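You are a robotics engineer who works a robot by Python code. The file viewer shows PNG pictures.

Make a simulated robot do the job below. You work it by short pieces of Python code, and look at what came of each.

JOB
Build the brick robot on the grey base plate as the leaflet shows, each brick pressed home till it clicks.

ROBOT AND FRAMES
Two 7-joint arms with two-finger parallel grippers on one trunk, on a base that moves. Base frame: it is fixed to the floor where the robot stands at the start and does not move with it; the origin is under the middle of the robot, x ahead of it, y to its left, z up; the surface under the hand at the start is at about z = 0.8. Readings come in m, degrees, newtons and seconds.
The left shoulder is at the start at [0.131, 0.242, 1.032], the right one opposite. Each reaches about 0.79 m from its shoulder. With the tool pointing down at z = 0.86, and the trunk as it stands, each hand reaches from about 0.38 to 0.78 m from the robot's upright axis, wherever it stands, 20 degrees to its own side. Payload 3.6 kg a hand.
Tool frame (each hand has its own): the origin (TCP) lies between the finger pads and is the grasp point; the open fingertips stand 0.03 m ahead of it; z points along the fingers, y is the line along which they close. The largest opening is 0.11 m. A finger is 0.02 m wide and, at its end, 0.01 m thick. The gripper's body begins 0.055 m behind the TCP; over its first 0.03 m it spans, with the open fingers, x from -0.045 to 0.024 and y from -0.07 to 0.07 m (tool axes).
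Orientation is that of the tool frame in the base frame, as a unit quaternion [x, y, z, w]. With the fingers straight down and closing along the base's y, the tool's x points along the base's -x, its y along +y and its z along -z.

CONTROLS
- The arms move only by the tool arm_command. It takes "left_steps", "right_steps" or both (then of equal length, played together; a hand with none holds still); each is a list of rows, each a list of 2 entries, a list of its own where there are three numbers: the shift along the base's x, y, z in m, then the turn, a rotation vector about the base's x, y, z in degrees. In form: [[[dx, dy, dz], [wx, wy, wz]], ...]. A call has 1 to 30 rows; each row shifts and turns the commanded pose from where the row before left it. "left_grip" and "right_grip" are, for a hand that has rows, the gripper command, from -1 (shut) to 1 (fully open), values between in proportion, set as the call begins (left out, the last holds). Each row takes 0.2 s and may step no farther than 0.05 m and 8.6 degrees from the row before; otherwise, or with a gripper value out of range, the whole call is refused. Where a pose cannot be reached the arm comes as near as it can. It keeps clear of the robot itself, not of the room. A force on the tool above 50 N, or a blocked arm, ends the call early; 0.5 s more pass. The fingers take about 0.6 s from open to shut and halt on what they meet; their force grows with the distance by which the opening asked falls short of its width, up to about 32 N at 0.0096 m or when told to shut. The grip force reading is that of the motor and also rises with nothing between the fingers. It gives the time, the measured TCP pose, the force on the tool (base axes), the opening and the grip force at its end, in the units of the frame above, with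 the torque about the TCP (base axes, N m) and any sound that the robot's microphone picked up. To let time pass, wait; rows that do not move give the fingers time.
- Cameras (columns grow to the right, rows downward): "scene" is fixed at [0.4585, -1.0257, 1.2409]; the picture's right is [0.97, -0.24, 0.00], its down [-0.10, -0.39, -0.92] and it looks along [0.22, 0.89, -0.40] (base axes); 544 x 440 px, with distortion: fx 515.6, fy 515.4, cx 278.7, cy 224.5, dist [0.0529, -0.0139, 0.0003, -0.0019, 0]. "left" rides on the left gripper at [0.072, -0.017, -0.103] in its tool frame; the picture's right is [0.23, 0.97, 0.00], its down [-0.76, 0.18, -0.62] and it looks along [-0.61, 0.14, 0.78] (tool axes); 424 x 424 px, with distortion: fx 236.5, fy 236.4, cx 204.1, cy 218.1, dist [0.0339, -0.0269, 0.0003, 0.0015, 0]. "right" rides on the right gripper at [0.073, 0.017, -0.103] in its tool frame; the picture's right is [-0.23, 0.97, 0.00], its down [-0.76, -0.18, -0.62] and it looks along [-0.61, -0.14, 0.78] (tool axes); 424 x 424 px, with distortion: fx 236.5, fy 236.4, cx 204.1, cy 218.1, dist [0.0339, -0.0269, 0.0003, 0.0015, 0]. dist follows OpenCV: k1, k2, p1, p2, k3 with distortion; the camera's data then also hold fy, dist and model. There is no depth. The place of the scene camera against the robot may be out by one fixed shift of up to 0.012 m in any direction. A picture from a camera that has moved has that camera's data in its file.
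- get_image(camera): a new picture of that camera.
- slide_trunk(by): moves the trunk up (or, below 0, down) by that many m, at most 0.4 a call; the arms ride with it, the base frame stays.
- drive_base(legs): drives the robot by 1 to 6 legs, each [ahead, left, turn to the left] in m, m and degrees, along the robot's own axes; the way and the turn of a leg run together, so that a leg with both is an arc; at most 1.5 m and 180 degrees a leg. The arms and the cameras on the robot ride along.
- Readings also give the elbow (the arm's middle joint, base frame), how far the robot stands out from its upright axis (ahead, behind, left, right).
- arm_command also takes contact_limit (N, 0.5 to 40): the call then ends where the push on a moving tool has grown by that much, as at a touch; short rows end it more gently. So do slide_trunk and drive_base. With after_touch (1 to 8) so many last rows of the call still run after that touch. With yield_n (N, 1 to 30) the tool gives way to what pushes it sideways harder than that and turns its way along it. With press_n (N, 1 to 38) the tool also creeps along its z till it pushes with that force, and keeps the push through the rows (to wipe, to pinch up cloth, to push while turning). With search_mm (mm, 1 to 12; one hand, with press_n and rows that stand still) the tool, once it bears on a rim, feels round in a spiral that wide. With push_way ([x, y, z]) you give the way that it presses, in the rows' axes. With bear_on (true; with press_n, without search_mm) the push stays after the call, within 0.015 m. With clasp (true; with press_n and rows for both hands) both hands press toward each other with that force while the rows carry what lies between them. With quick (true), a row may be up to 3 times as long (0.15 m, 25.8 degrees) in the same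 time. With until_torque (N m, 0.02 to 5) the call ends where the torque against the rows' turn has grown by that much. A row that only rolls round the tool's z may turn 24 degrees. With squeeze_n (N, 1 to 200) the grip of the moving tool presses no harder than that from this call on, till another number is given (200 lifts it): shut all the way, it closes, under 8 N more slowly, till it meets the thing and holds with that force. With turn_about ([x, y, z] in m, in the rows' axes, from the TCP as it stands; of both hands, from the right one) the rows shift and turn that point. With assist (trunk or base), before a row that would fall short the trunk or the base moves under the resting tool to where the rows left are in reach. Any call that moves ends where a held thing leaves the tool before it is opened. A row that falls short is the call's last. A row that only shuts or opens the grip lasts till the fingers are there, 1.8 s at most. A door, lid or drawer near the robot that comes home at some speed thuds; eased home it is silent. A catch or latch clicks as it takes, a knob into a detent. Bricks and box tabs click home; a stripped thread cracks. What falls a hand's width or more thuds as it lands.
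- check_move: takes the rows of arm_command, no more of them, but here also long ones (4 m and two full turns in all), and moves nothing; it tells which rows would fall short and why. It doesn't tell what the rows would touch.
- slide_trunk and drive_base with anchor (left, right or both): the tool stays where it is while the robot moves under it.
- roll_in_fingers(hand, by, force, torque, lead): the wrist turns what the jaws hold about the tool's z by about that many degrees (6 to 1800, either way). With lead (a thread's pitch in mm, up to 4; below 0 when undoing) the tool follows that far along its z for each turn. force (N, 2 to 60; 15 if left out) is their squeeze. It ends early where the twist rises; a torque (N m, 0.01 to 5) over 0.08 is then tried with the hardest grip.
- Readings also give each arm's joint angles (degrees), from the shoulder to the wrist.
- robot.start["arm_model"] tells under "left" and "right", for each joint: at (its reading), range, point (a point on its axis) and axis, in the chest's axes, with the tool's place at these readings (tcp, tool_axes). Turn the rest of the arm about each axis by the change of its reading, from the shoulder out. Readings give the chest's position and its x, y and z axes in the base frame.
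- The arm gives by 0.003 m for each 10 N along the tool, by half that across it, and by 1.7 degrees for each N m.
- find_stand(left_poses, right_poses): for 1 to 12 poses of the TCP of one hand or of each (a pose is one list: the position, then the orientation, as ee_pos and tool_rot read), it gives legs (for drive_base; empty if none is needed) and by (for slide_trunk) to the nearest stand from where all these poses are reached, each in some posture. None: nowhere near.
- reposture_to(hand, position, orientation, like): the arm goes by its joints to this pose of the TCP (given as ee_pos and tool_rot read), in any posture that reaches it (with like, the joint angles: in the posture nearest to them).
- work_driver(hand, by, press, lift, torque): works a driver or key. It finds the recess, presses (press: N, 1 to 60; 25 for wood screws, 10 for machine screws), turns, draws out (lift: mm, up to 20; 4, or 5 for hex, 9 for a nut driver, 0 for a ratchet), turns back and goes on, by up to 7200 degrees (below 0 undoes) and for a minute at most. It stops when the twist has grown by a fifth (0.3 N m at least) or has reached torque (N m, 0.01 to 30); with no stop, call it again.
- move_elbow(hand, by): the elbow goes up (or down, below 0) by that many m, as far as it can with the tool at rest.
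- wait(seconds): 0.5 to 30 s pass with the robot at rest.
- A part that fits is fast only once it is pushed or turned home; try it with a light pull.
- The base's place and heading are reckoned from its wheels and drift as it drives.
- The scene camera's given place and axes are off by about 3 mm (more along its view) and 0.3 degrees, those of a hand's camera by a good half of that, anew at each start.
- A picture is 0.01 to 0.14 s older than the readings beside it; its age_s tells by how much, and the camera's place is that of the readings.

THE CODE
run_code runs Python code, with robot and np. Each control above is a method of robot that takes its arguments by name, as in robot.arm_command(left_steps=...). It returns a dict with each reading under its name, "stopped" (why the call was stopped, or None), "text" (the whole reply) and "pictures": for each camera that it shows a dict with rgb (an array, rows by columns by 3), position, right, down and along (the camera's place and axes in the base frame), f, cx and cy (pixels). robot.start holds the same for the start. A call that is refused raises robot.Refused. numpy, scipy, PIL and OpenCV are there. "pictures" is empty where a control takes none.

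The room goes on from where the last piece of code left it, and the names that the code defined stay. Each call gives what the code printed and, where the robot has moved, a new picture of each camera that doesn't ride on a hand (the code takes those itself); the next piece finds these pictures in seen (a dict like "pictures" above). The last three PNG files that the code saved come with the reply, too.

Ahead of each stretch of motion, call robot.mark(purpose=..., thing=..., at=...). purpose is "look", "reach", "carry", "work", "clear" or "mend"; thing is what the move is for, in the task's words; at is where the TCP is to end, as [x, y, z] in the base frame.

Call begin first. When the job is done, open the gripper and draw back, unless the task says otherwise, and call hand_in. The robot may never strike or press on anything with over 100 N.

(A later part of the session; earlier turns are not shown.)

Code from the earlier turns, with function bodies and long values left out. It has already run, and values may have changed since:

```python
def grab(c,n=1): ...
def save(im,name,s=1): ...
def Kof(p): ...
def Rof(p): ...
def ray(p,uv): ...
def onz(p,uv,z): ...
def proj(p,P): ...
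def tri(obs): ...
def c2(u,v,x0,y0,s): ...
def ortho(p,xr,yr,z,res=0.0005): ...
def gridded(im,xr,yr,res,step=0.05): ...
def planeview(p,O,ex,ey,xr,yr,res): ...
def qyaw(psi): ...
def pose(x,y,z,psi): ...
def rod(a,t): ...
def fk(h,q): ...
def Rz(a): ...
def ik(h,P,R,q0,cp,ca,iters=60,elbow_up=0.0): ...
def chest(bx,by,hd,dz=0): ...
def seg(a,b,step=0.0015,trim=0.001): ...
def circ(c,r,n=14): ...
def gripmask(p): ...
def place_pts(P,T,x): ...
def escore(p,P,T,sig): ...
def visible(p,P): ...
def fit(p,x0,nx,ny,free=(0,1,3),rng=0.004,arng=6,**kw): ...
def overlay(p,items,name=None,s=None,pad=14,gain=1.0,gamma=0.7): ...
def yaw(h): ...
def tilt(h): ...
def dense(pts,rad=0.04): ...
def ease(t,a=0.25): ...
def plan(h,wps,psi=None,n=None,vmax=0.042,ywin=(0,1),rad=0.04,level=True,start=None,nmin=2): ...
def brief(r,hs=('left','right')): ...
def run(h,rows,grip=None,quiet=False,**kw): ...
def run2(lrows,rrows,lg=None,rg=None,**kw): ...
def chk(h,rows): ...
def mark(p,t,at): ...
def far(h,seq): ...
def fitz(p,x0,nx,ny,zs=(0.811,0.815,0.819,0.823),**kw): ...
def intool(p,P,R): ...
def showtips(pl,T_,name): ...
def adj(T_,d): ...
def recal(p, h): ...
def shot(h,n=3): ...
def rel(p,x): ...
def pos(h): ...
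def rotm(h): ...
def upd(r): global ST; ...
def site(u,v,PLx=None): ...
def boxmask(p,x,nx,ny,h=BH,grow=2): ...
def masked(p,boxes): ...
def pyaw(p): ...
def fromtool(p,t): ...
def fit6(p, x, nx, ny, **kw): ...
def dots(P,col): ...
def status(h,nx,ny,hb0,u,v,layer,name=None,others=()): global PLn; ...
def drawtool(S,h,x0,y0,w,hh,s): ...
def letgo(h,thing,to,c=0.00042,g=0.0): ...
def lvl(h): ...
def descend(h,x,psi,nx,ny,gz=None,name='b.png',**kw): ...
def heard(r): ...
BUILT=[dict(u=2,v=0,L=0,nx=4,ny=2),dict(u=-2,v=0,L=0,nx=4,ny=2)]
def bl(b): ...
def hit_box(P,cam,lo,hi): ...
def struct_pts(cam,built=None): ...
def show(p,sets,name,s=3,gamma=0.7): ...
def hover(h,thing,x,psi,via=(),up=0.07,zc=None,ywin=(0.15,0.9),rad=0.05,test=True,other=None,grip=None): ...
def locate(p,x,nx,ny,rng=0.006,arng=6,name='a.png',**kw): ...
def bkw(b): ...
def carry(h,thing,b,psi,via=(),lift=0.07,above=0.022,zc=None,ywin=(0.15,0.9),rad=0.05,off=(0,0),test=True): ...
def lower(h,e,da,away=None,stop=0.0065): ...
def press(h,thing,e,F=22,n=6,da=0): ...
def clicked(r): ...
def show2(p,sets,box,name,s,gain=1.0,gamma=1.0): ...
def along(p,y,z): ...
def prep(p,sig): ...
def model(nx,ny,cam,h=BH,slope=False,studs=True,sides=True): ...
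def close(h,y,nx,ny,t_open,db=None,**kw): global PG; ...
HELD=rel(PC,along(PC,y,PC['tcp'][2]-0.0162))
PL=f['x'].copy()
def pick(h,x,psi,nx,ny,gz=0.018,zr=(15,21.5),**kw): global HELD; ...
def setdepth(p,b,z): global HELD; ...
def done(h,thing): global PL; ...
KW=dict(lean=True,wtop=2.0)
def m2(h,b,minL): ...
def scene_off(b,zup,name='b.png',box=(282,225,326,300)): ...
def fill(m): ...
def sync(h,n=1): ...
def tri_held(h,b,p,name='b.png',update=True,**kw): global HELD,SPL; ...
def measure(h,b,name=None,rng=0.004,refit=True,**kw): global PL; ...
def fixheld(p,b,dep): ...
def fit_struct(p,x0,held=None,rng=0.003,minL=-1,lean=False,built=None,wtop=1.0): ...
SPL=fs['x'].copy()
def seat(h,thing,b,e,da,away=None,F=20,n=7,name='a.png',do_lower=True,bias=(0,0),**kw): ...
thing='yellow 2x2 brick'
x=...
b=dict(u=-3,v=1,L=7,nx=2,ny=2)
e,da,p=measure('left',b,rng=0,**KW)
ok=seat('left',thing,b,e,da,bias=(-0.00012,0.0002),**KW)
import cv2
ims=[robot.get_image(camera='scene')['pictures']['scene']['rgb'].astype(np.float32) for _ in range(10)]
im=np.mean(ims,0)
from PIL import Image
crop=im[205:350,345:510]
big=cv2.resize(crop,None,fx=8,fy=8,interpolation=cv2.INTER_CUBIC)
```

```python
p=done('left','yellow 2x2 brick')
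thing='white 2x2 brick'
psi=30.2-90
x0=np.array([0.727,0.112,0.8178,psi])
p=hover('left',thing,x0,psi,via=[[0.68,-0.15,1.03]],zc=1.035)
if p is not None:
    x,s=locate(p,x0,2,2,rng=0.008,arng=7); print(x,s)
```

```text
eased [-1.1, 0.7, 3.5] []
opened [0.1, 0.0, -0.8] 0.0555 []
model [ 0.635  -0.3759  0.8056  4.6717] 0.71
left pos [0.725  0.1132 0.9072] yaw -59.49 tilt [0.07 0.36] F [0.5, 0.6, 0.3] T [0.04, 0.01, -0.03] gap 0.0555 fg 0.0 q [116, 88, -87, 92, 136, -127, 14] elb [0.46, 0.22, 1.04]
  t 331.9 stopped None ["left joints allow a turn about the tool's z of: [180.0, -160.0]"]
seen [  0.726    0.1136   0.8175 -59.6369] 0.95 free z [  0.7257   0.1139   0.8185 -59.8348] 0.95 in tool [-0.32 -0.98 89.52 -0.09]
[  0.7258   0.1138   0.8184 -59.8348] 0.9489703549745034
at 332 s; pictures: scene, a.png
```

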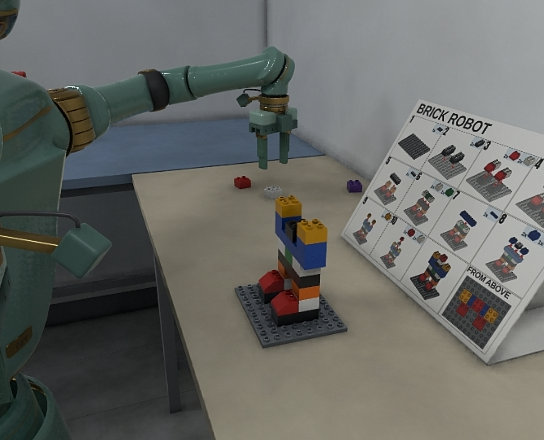

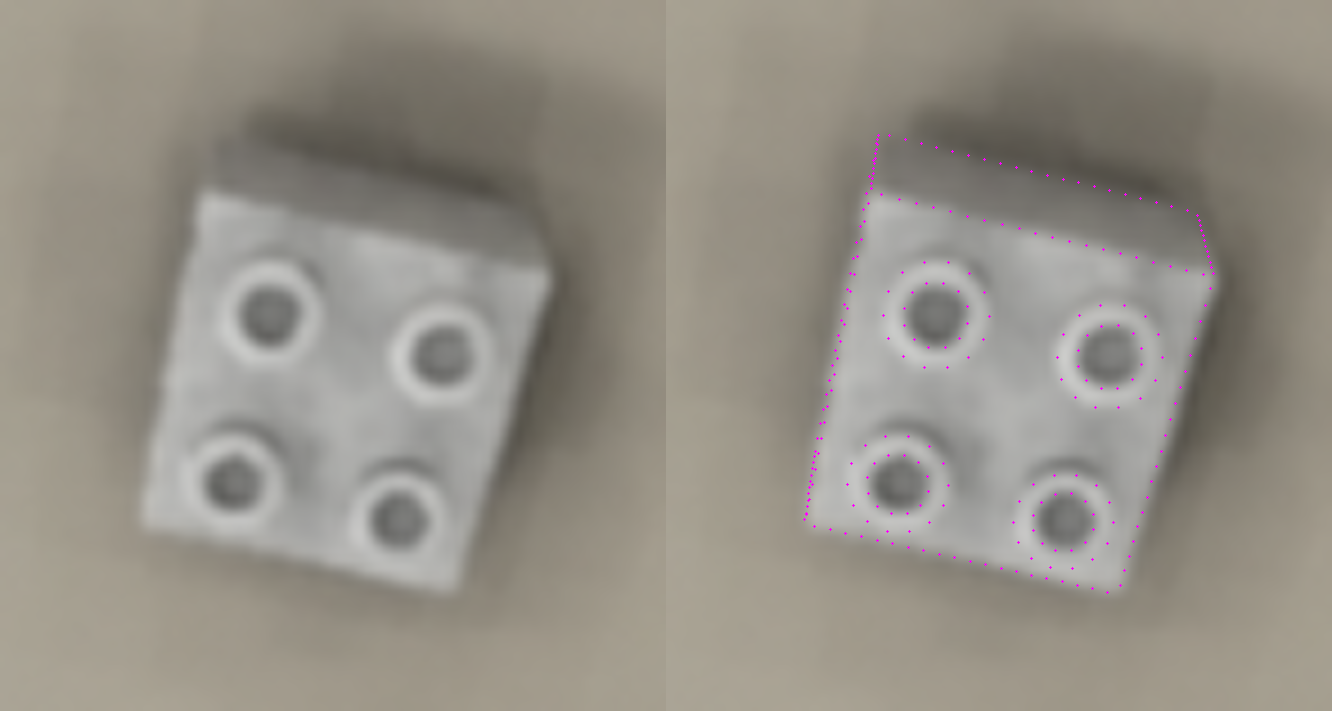

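```python
b=dict(u=0,v=1,L=7,nx=2,ny=2)
if pick('left',x,x[3],2,2):
    if carry('left',thing,b,PL[3]-90,via=[[0.68,-0.15,1.025]],lift=0.08,above=0.028,zc=1.03):
        e,da,p=measure('left',b,'c.png',rng=0.005,**KW); dep=tri_held('left',b,p,name='a.png',**KW); print(dep)
```

```text
left pos [0.7243 0.1135 0.8365] yaw -59.75 tilt [-0.36  0.07] F [-0.1, 0.1, -0.5] T [-0.01, -0.04, 0.0] gap 0.0555 fg 0.1 q [108, 90, -91, 94, 124, -107, 3] elb [0.46, 0.23, 1.03]
  t 333.3 stopped None ["left joints allow a turn about the tool's z of: [170.0, -170.0]"]
at grasp [  0.7257   0.1117   0.8179 -59.3938] [-0.99  0.34 17.88  0.49] 0.98
held fit [-0.62 -0.14 17.87 -0.01] 0.85 -> used [-0.33 -0.22 17.37 -0.01] table-based depth 19.2 gap 0.0307 F [-0.2, 0.1, -0.5]
left pos [ 0.6496 -0.3754  1.0043] yaw -85.54 tilt [-0.08 -0.08] F [0.3, -0.1, 0.2] T [-0.02, -0.05, -0.04] gap 0.0307 fg 32.4 q [123, 19, -84, 77, 148, -130, 46] elb [0.6, -0.1, 1.12]
  t 338.2 stopped None ["left joints allow a turn about the tool's z of: [240.0, -150.0]"]
held fit [-0.91  0.03 18.21 -0.08] 0.87 used [-0.37 -0.17 17.37 -0.02] | model [ 0.6351 -0.3759  0.8048  4.7072] 0.73 | err mm [  0.36   0.38 -29.48] yaw 0.39 tilt [-0.22 -0.28]
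triangulated depth 19.04 (was 17.37) ray miss mm (plate frame) [-0.25  0.06 -0.08] scene score 0.76
19.043861920704263
at 338 s; pictures: scene, b.png, c.png, a.png
```

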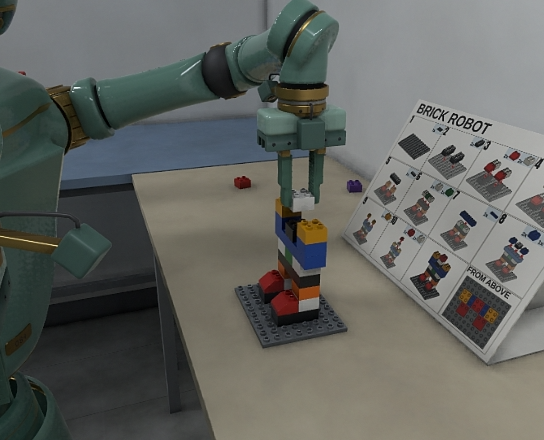

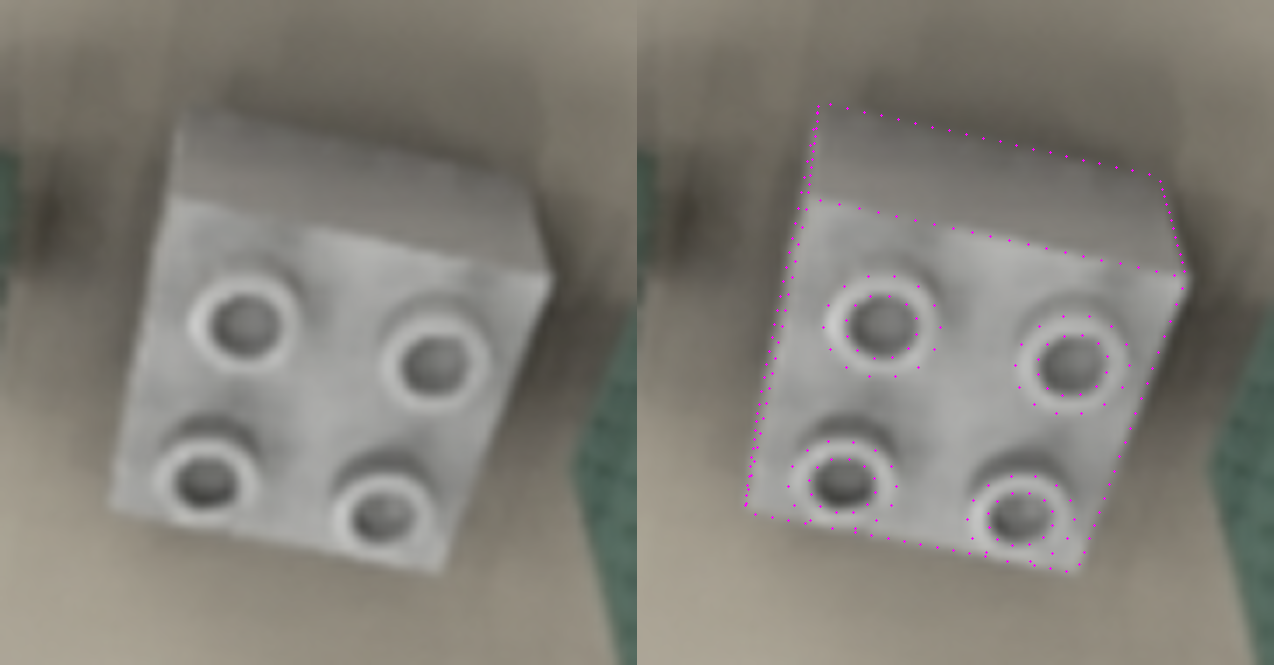

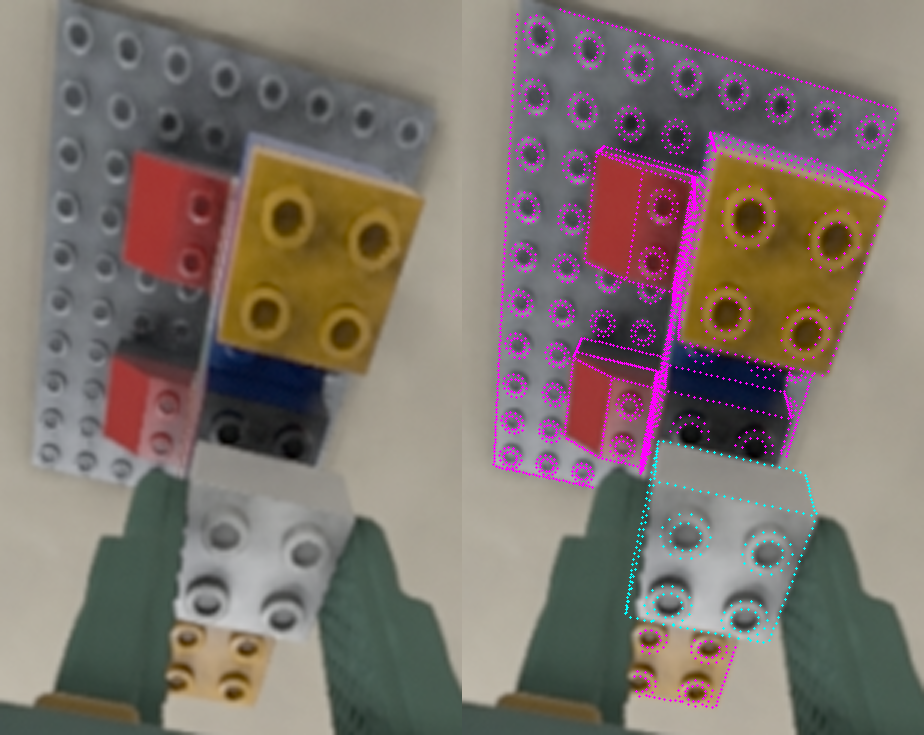

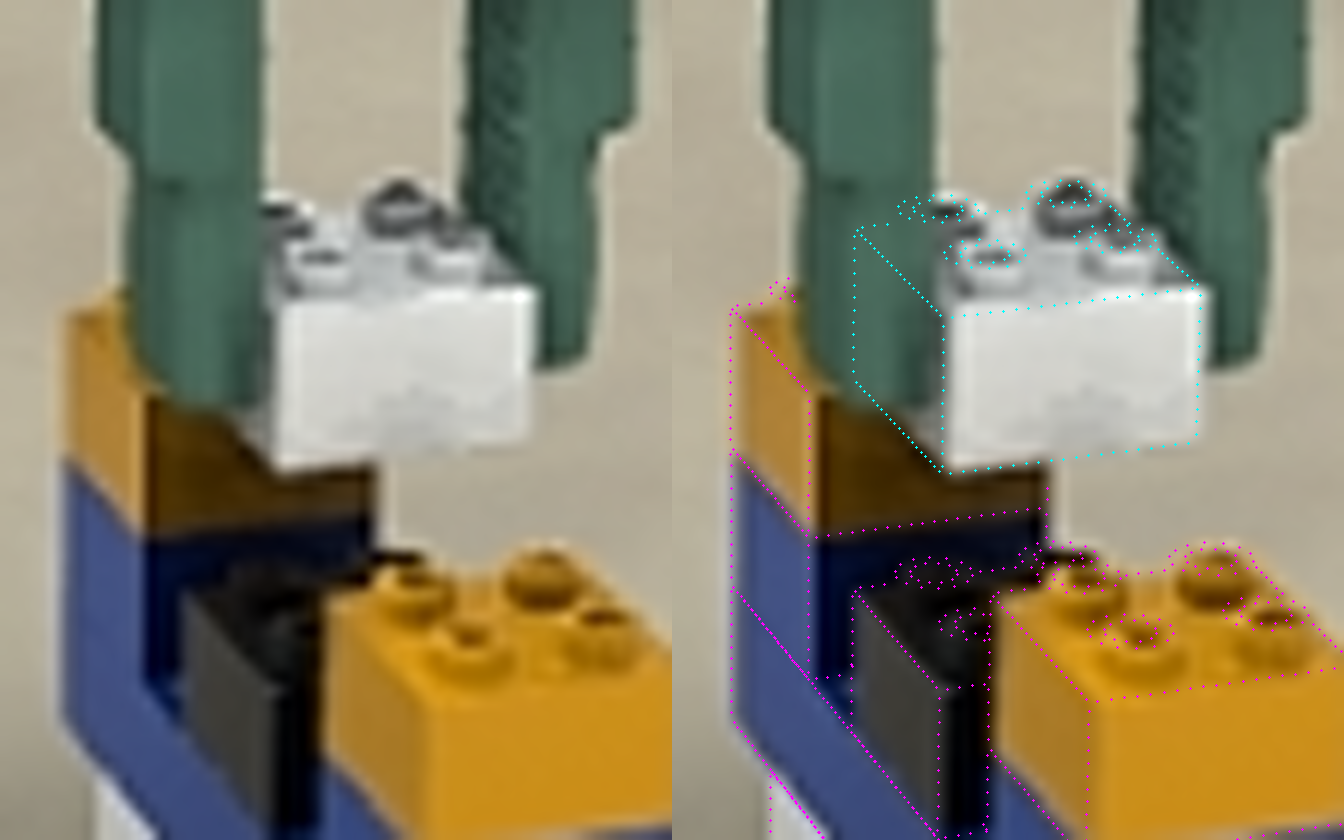

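```python
fixheld(p,b,19.0); HELD[1]=0.2; e,da,p=measure('left',b,rng=0,**KW)
ok=seat('left',thing,b,e,da,bias=(0.0001,-0.0001),**KW); print(ok)
```

```text
HELD [-1.38   0.16  19.01  -0.045]
held fit [-0.9   0.03 18.2  -0.03] 0.87 used [-1.38  0.18 19.01 -0.17] | model [ 0.6351 -0.3759  0.8048  4.6982] 0.73 | err mm [ -0.09   1.36 -27.87] yaw 0.52 tilt [-0.22 -0.28]
left pos [ 0.6495 -0.3733  0.983 ] yaw -84.97 tilt [-0.18  0.32] F [-0.4, -0.6, -0.6] T [0.0, 0.04, -0.03] gap 0.0307 fg 31.7 q [122, 20, -84, 79, 148, -128, 47] elb [0.6, -0.09, 1.1]
  t 339.2 stopped None ["left joints allow a turn about the tool's z of: [240.0, -160.0]"]
held fit [-0.21 -0.24 17.    0.38] 0.96 used [-1.39  0.15 19.01 -0.08] | model [ 0.6334 -0.3771  0.8054  4.4749] 0.79 | err mm [-0.35  0.18 -5.1 ] yaw -0.16 tilt [-0.1   0.27]
left pos [ 0.6501 -0.3733  0.9766] yaw -85.06 tilt [-0.33  0.15] F [0.1, -1.9, 20.0] T [0.03, 0.06, -0.01] gap 0.0307 fg 31.5 q [121, 21, -84, 80, 146, -127, 46] elb [0.61, -0.1, 1.1]
  t 340.7 stopped None ["left joints allow a turn about the tool's z of: [240.0, -160.0]", 'heard: click']
held fit [-0.82  0.14 17.96 -0.47] 0.95 used [-1.41  0.26 19.01 -0.25] | model [ 0.6342 -0.376   0.8062  4.6311] 0.79 | err mm [-0.47  0.21  0.55] yaw 0.01 tilt [-0.28  0.11]
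CLICK
True
at 341 s; pictures: scene, a.png
```

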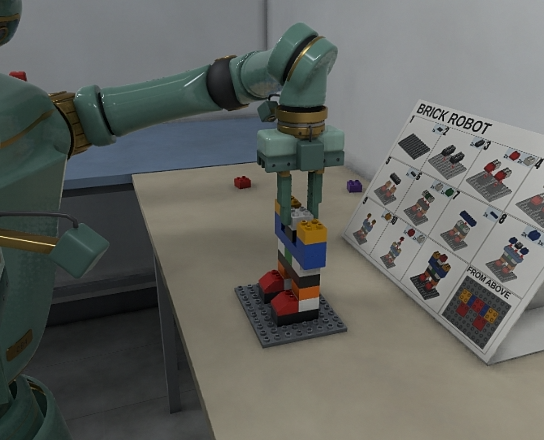

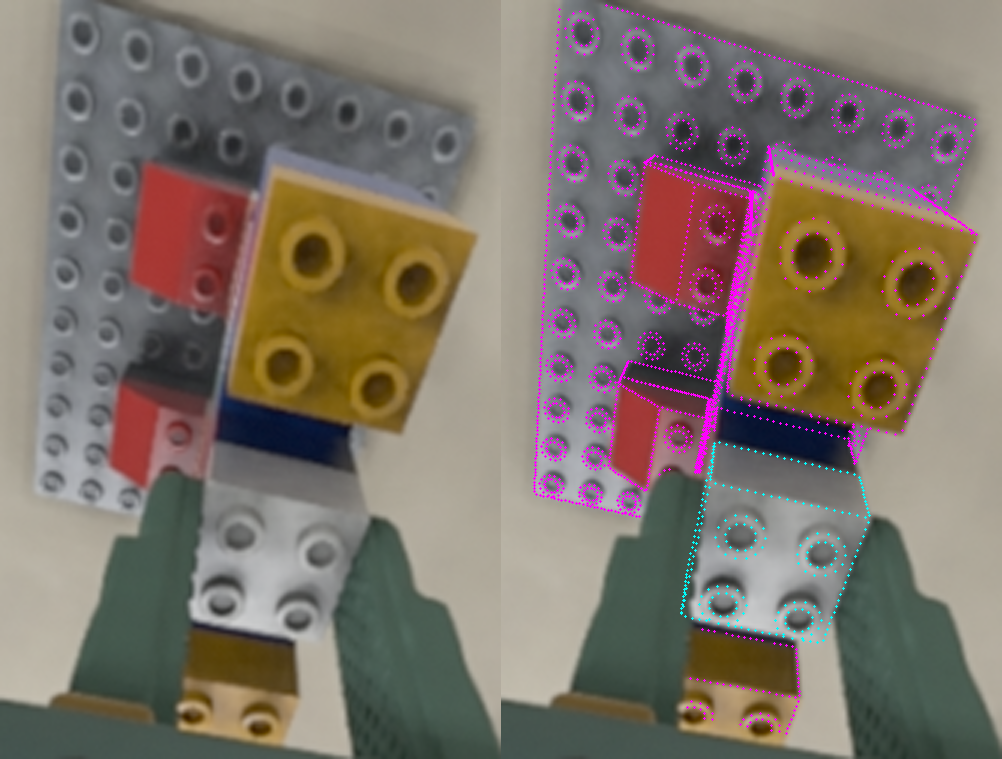

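```python
p=done('left','white 2x2 brick')
thing='red 2x2 brick'
psi=-67
x0=np.array([0.668,0.202,0.8178,psi])
p=hover('left',thing,x0,psi,via=[[0.68,-0.15,1.035]],zc=1.04)
if p is not None:
    x,s=locate(p,x0,2,2,rng=0.008,arng=12); print(x,s)
```

```text
eased [-1.2, -0.5, 2.6] []
opened [0.9, 0.2, -0.5] 0.0554 []
model [ 0.6348 -0.3762  0.8059  4.7387] 0.76
left pos [0.6664 0.2027 0.906 ] yaw -66.59 tilt [-0.32  0.35] F [-0.9, 0.2, 0.3] T [-0.02, -0.01, 0.01] gap 0.0554 fg 0.1 q [133, 104, -96, 95, 140, -140, 4] elb [0.4, 0.25, 1.01]
  t 346.8 stopped None ["left joints allow a turn about the tool's z of: [190.0, -180.0]"]
seen [  0.665    0.2008   0.8175 -73.466 ] 0.8 free z [  0.6654   0.2003   0.816  -73.5571] 0.8 in tool [-1.95 -1.22 89.92 -6.74]
[  0.6651   0.2007   0.8171 -73.5571] 0.8006472833096565
at 347 s; pictures: scene, a.png
```

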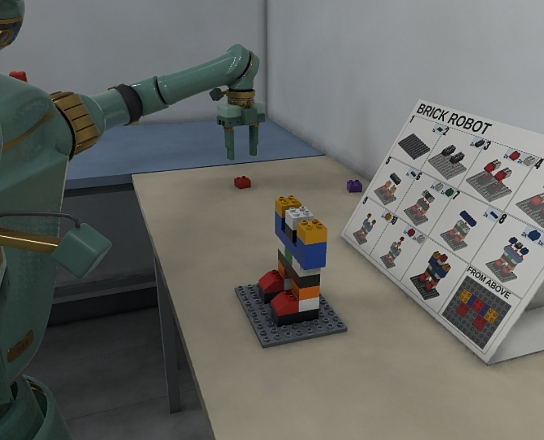

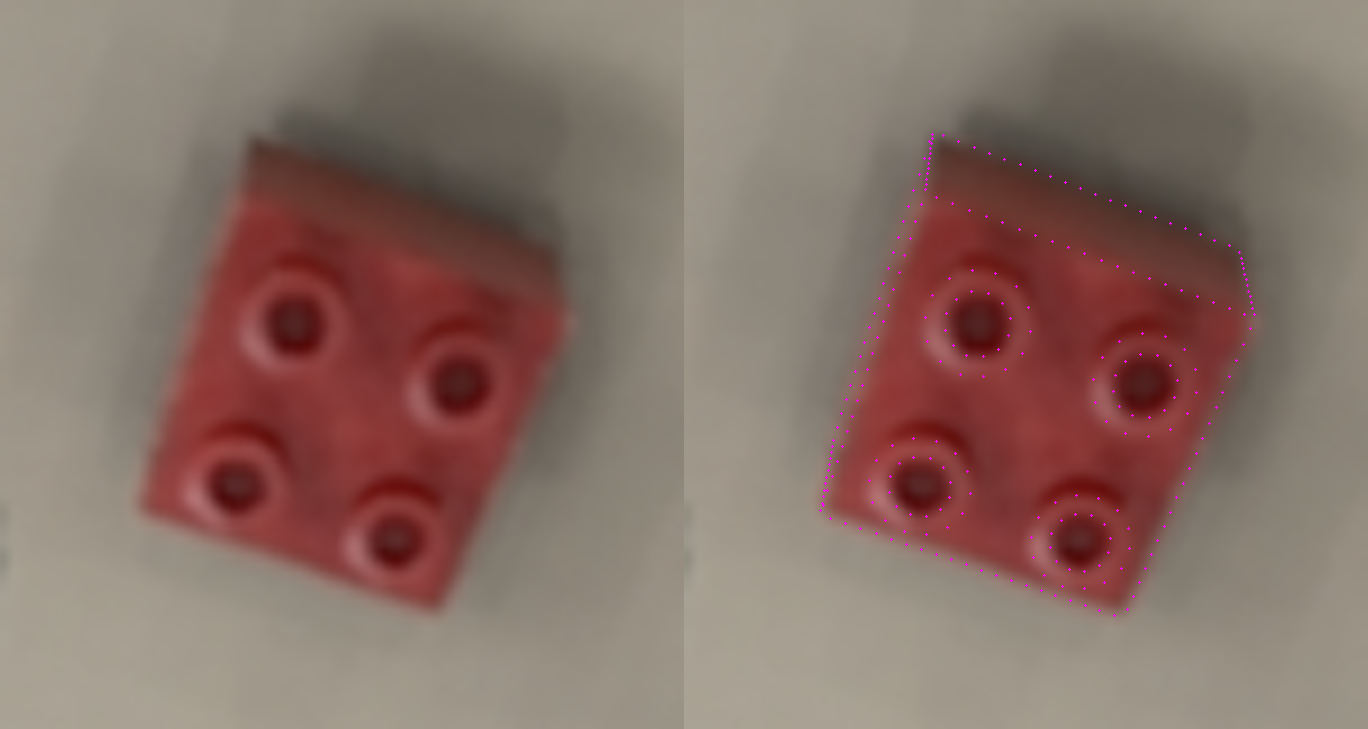

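```python
b=dict(u=0,v=1,L=8,nx=2,ny=2)
if pick('left',x,x[3],2,2):
    if carry('left',thing,b,PL[3]-90,via=[[0.67,-0.12,1.025]],lift=0.08,above=0.022,zc=1.035):
        e,da,p=measure('left',b,'c.png',rng=0.005,**KW); dep=tri_held('left',b,p,name='a.png',**KW); print(dep)
```

```text
left pos [0.6646 0.2005 0.8356] yaw -73.33 tilt [0.23 0.12] F [0.8, 0.1, 0.3] T [-0.01, 0.03, 0.03] gap 0.0554 fg 0.0 q [137, 107, -109, 98, 126, -123, -14] elb [0.38, 0.25, 0.99]
  t 348.3 stopped None ["left joints allow a turn about the tool's z of: [170.0, -190.0]"]
at grasp [  0.6675   0.2002   0.817  -73.3427] [-0.38  0.27 19.09  0.1 ] 0.82
held fit [-0.27  0.22 18.47  0.03] 0.86 -> used [-0.16  0.19 18.28  0.03] table-based depth 18.4 gap 0.0302 F [-0.4, -0.6, 0.4]
left pos [ 0.6489 -0.3759  1.0189] yaw -85.22 tilt [-0.01  0.16] F [0.3, 0.1, -0.1] T [-0.04, 0.0, 0.01] gap 0.0302 fg 32.3 q [130, 18, -91, 75, 154, -126, 43] elb [0.59, -0.1, 1.14]
  t 354.0 stopped None ["left joints allow a turn about the tool's z of: [240.0, -150.0]"]
held fit [-0.64  0.36 18.99  0.19] 0.87 used [-0.19  0.22 18.28  0.06] | model [ 0.6345 -0.3753  0.8038  4.6086] 0.73 | err mm [  1.45   1.62 -24.14] yaw -0.03 tilt [0.07 0.17]
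triangulated depth 18.15 (was 18.28) ray miss mm (plate frame) [ 0.12 -0.03  0.04] scene score 0.84
18.150565133286207
at 354 s; pictures: scene, b.png, c.png, a.png
```

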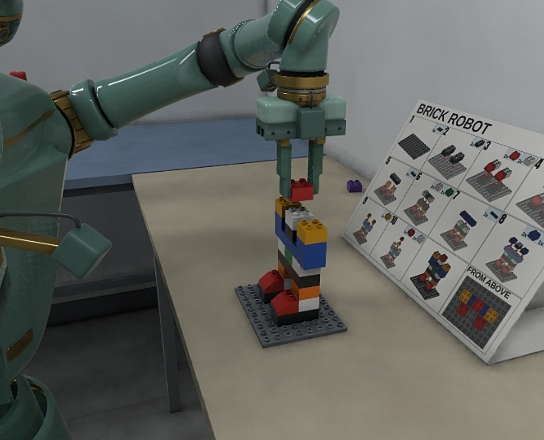

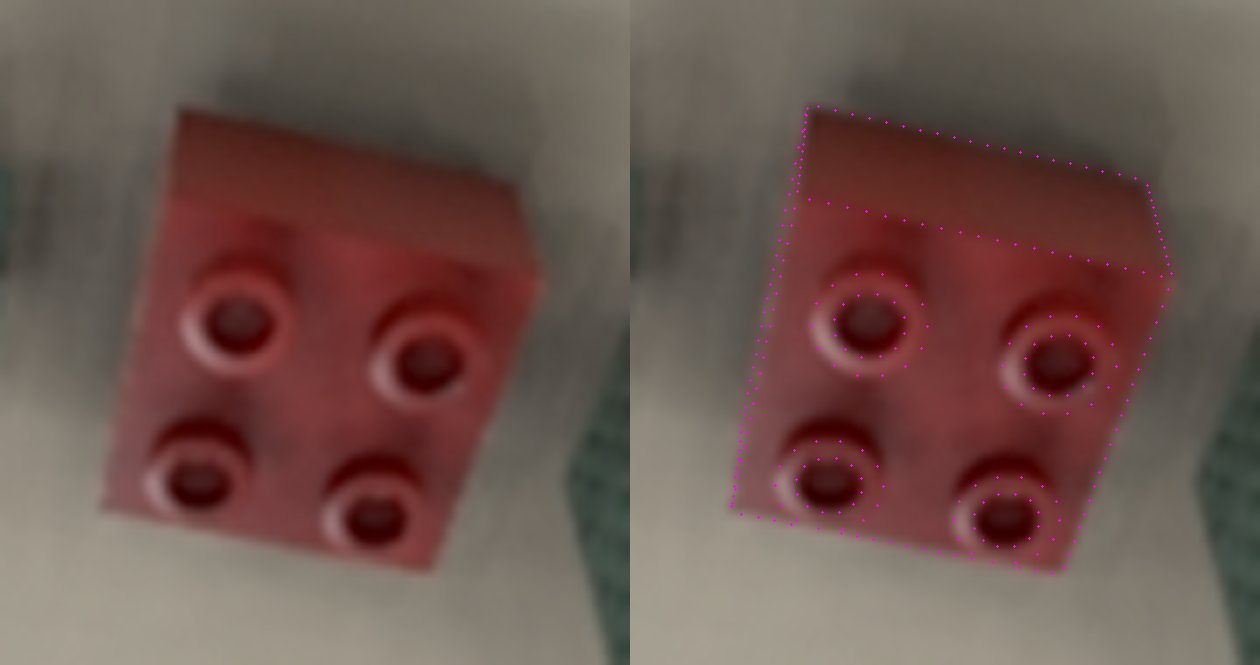

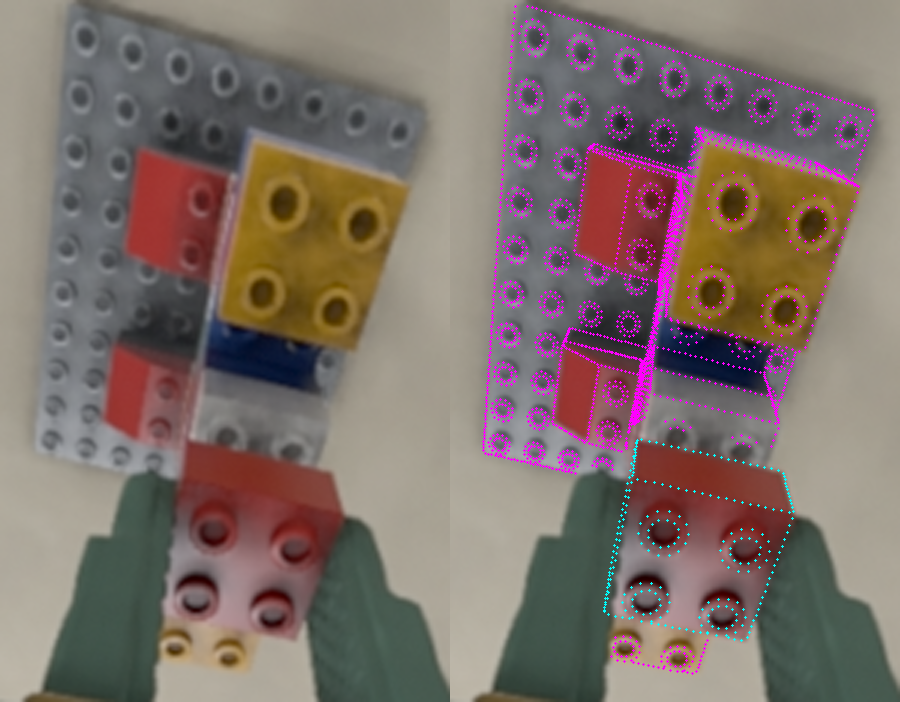

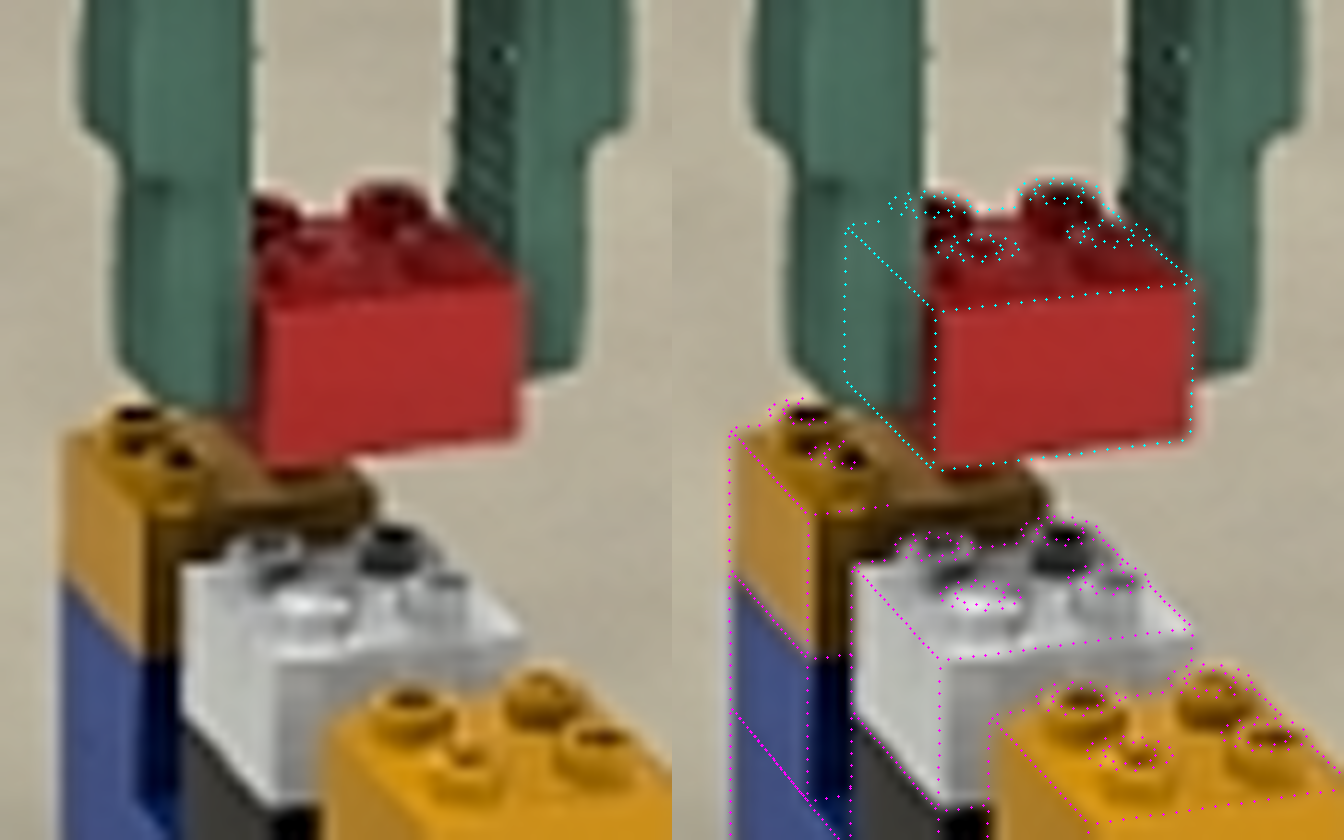

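```python
fixheld(p,b,18.25); HELD[1]=0.2; e,da,p=measure('left',b,rng=0,**KW)
ok=seat('left',thing,b,e,da,bias=(0.0002,-0.0001),**KW); print(ok)
```

```text
HELD [-0.21  0.24 18.25  0.11]
held fit [-0.63  0.36 18.97  0.22] 0.87 used [-0.21  0.22 18.25 -0.12] | model [ 0.6345 -0.3753  0.8038  4.6109] 0.72 | err mm [  1.47   1.62 -24.17] yaw 0.15 tilt [0.07 0.17]
left pos [ 0.6507 -0.3742  1.0009] yaw -85.22 tilt [0.07 0.25] F [-0.9, 0.0, -0.1] T [-0.02, 0.01, 0.01] gap 0.0302 fg 32.1 q [128, 20, -90, 77, 151, -124, 42] elb [0.59, -0.1, 1.13]
  t 354.9 stopped None ["left joints allow a turn about the tool's z of: [240.0, -150.0]"]
held fit [-0.53  0.36 18.85 -0.07] 0.91 used [-0.19  0.23 18.25 -0.17] | model [ 0.634  -0.3756  0.8036  4.6955] 0.76 | err mm [-0.45  0.03 -5.99] yaw 0.27 tilt [-0.01  0.18]
left pos [ 0.6496 -0.3752  0.9948] yaw -85.22 tilt [-0.01  0.16] F [0.7, 0.8, 18.4] T [0.17, 0.06, -0.02] gap 0.0302 fg 31.9 q [127, 20, -90, 78, 150, -124, 42] elb [0.6, -0.09, 1.13]
  t 356.5 stopped None ["left joints allow a turn about the tool's z of: [240.0, -150.0]", 'heard: click']
held fit [-0.55  0.37 18.67 -0.05] 0.97 used [-0.25  0.25 18.25 -0.17] | model [ 0.634  -0.3746  0.8052  4.5702] 0.76 | err mm [-0.4   0.08  0.16] yaw 0.07 tilt [-0.01  0.05]
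CLICK
True
at 357 s; pictures: scene, a.png
```

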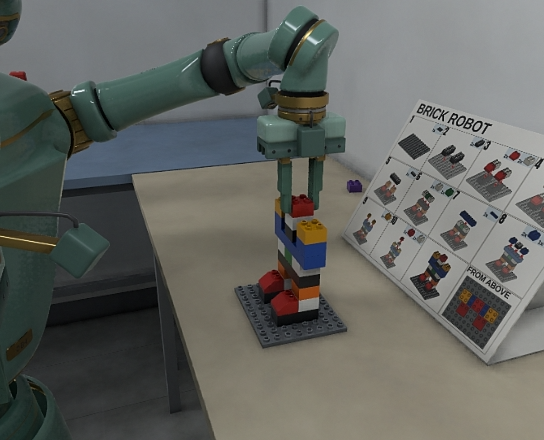

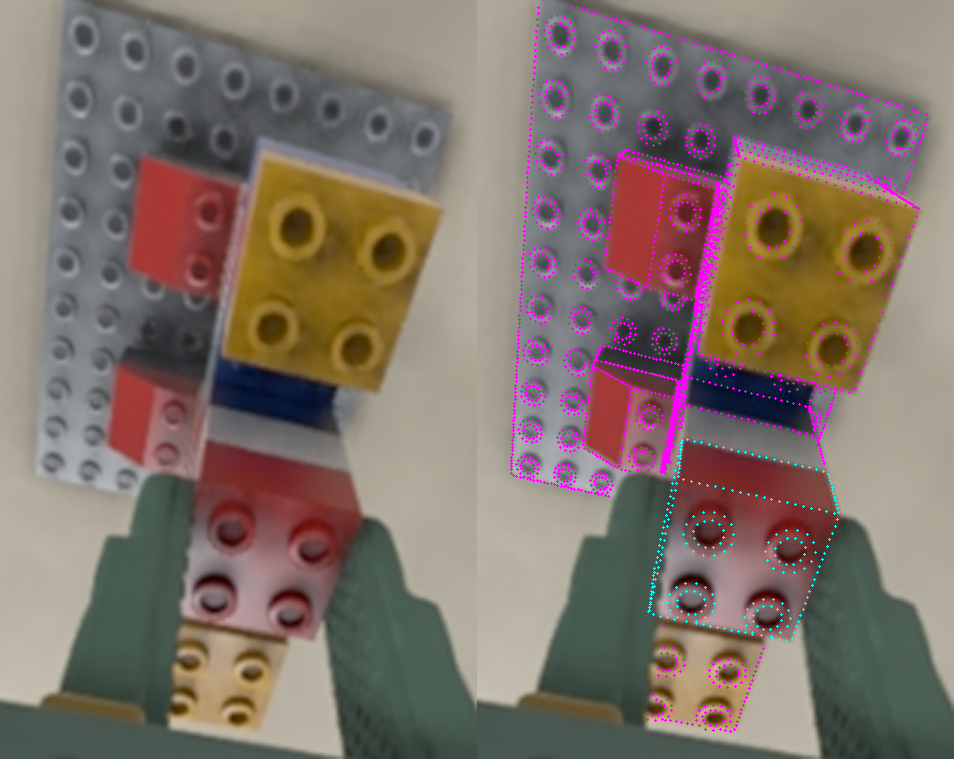

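```python
to=np.array([0.60,-0.17,1.06])
p=letgo('left','red 2x2 brick',to)
p0=pos('left')
rows=plan('left',[[p0[0],p0[1],1.06],to],-75,ywin=(0.3,1.0),rad=0.03,level=False)
tx=robot.check_move(left_steps=rows)['text']; print(tx[:200])
if 'every row' in tx:
    r=run('left',rows)
ims=[robot.get_image(camera='scene')['pictures']['scene'] for _ in range(8)]
im=np.mean([q['rgb'].astype(np.float32) for q in ims],0)
crop=im[180:360,220:370]
Image.fromarray(np.clip(cv2.resize(crop,None,fx=6,fy=6,interpolation=cv2.INTER_CUBIC)*1.2,0,255).astype(np.uint8)).save('a.png')
q=robot.get_image(camera='left')['pictures']['left']
Image.fromarray(cv2.resize(q['rgb'],None,fx=2,fy=2,interpolation=cv2.INTER_CUBIC)).save('b.png')
q=robot.get_image(camera='right')['pictures']['right']
Image.fromarray(cv2.resize(q['rgb'],None,fx=2,fy=2,interpolation=cv2.INTER_CUBIC)).save('c.png')
print(len(BUILT))
```

```text
eased [-0.6, -1.3, 7.3] []
opened [0.0, -0.7, -0.2] 0.0555 []
left hand would fall short: row 7, 8 (row 7: joint 5 at its end (1 is at the shoulder); short by 0.035 m and 2.0 degrees; another posture of the arm reaches the last pose; with assist the robot looks 
20
at 358 s; pictures: scene, a.png, b.png, c.png
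```

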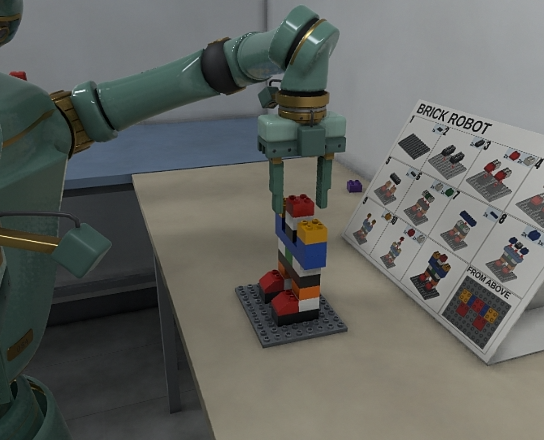

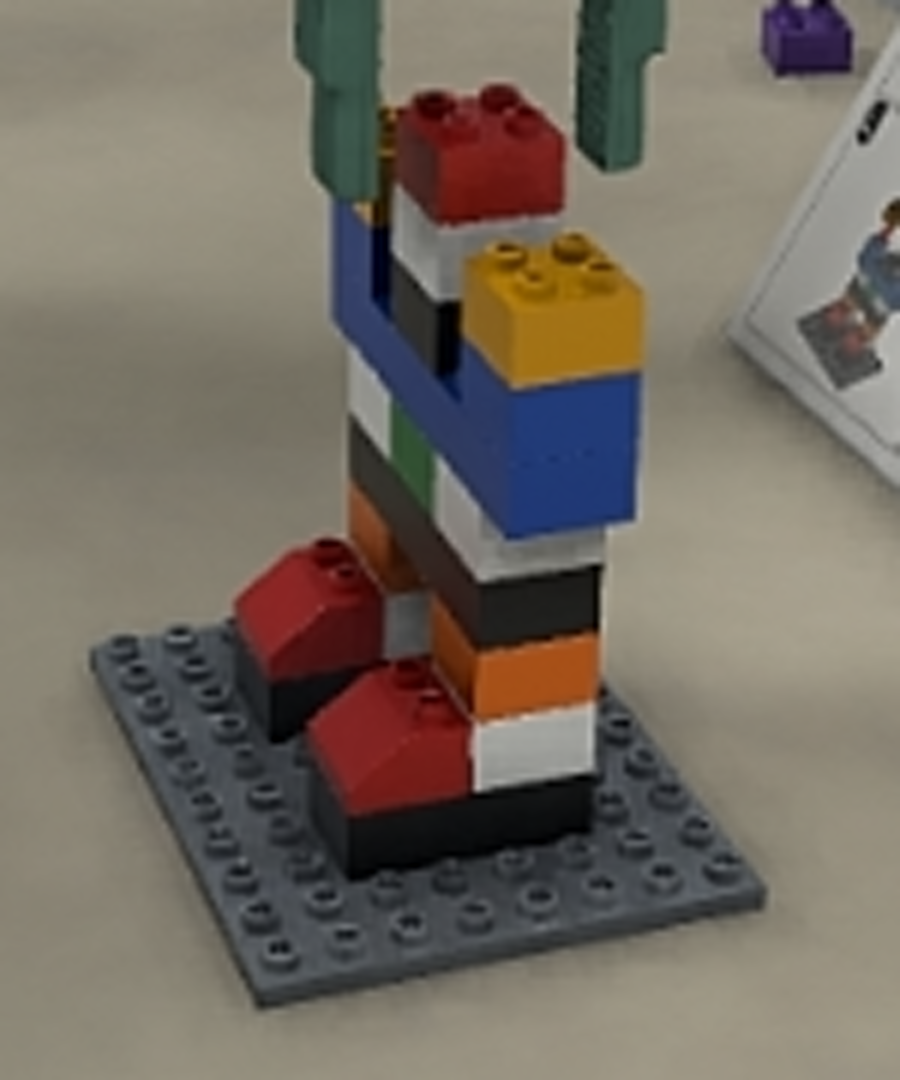

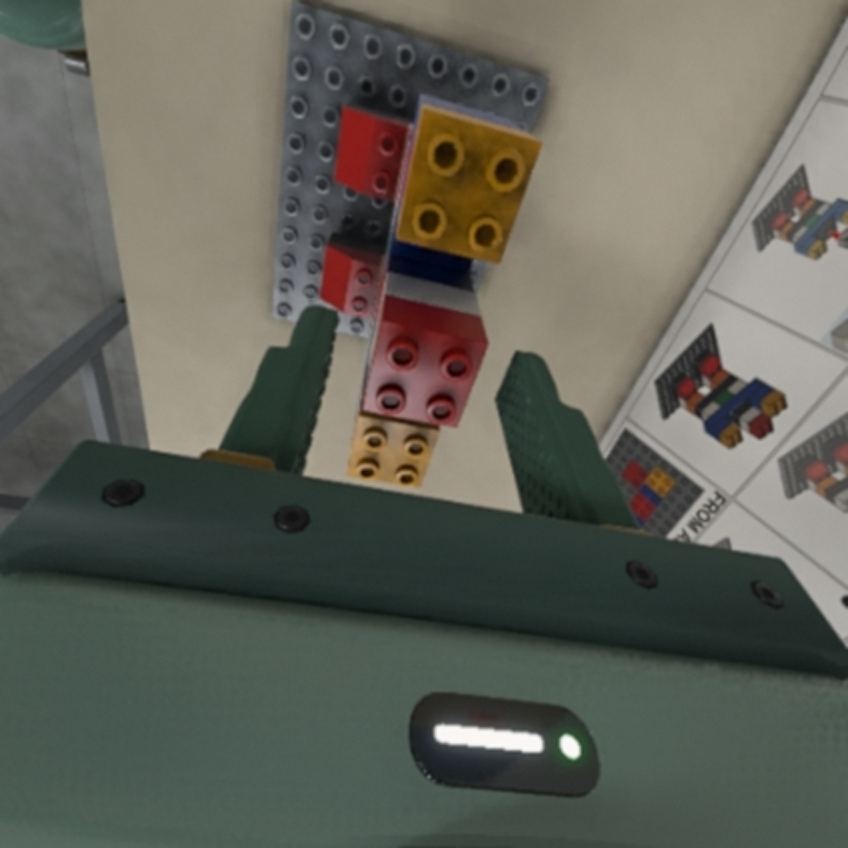

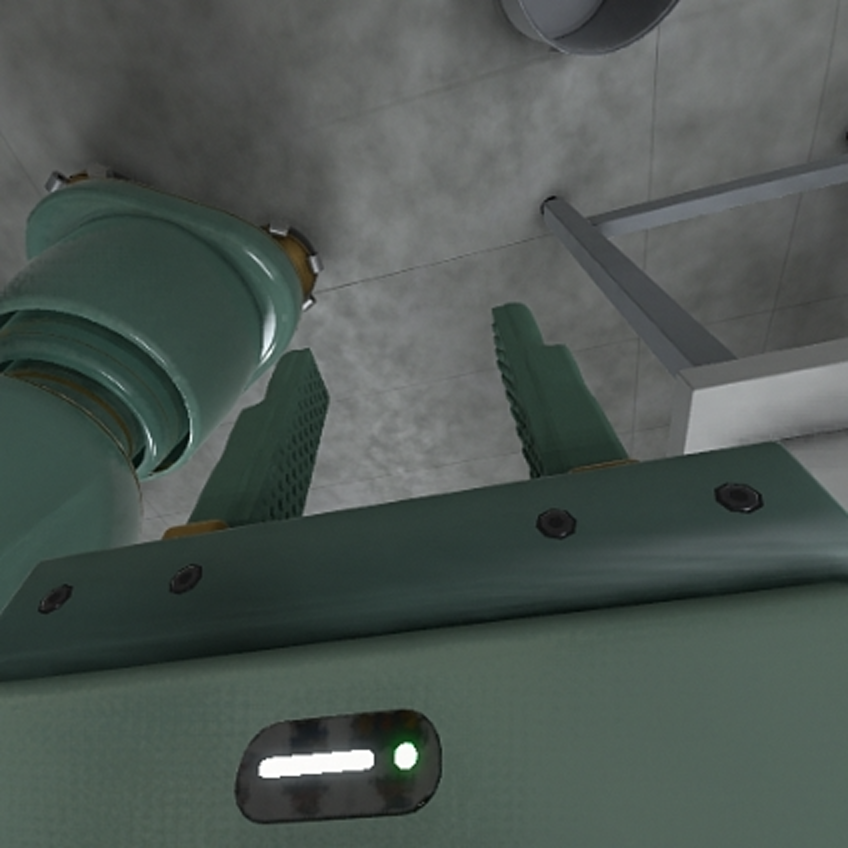

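```python
to=np.array([0.68,-0.12,1.03])
p0=pos('left')
rows=plan('left',[[p0[0],p0[1],1.05],to],-78,ywin=(0.3,1.0),rad=0.03,level=False)
tx=robot.check_move(left_steps=rows)['text']; print(tx[:300])
if 'every row' in tx:
    mark('clear','brick robot',to)
    r=run('left',rows)
ims=[robot.get_image(camera='scene')['pictures']['scene'] for _ in range(8)]
im=np.mean([q['rgb'].astype(np.float32) for q in ims],0)
crop=im[180:360,220:370]
Image.fromarray(np.clip(cv2.resize(crop,None,fx=6,fy=6,interpolation=cv2.INTER_CUBIC)*1.2,0,255).astype(np.uint8)).save('a.png')
q=robot.get_image(camera='left')['pictures']['left']
Image.fromarray(cv2.resize(q['rgb'],None,fx=2,fy=2,interpolation=cv2.INTER_CUBIC)).save('b.png')
print(SPL)
```

```text
every row is in reach
left pos [ 0.6792 -0.1209  1.0284] yaw -77.98 tilt [-0.06 -0.25] F [-0.6, 0.1, -0.3] T [-0.01, -0.01, 0.01] gap 0.0555 fg 0.1 q [141, 60, -97, 101, 161, -136, 41] elb [0.55, 0.12, 1.13]
  t 360.7 stopped None ["left joints allow a turn about the tool's z of: [220.0, -150.0]"]
[ 0.6336 -0.3748  0.8072  4.3934]
at 361 s; pictures: scene, a.png, b.png
```

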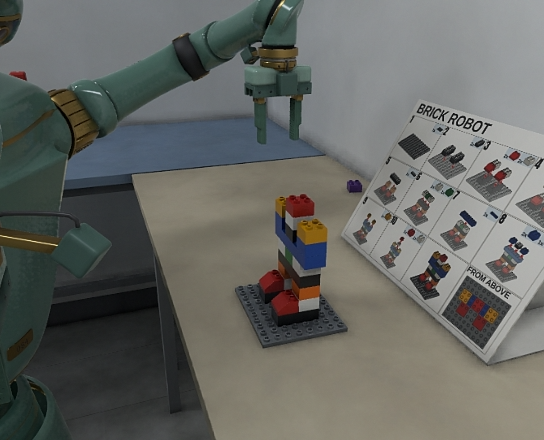

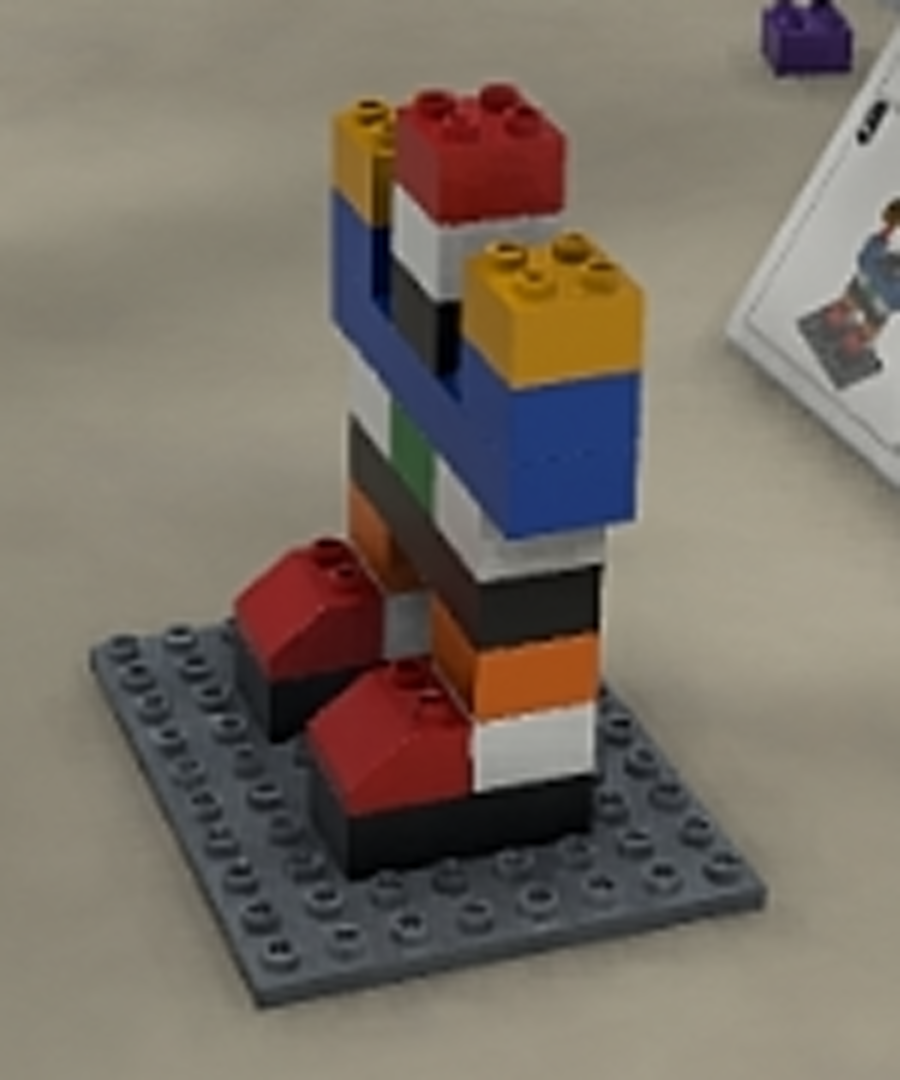

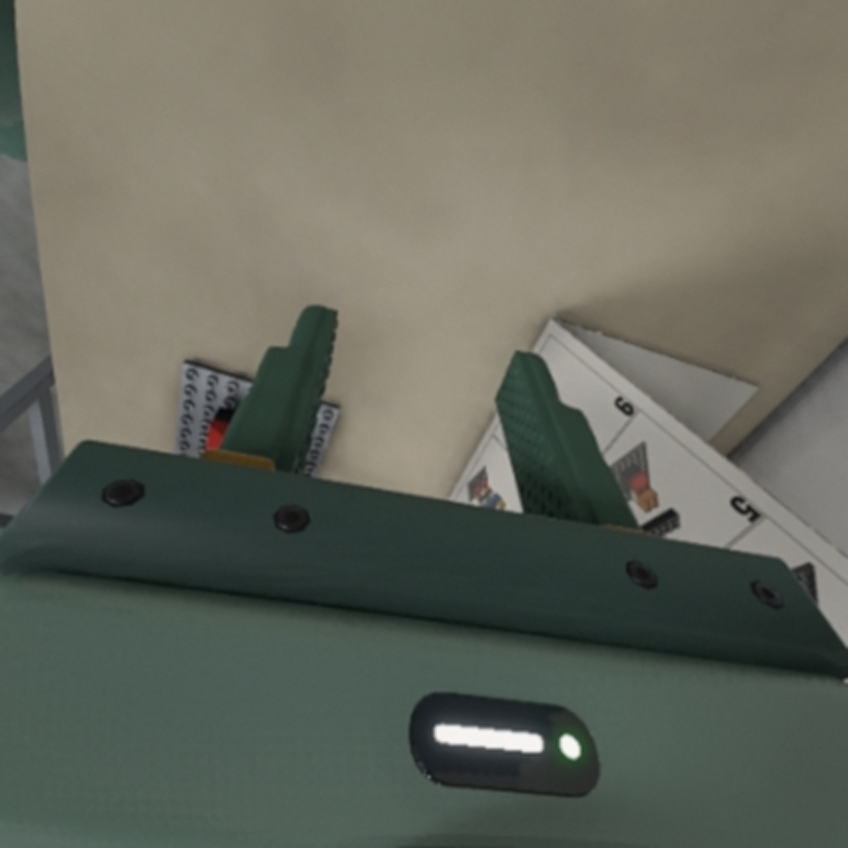

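```python
S=grab('scene',10); prep(S,0.7)
fs=fit_struct(S,SPL,rng=0.002,lean=True); print(fs['x'],fs['s'],fs['lean'])
show2(S,[fs['P']],(228,185,355,355),'a.png',6,gain=1.4)
```

```text
[ 0.6336 -0.3743  0.8071  4.4181] 0.8243706520380836 [-0.0055  0.2836]
at 361 s; pictures: a.png
```

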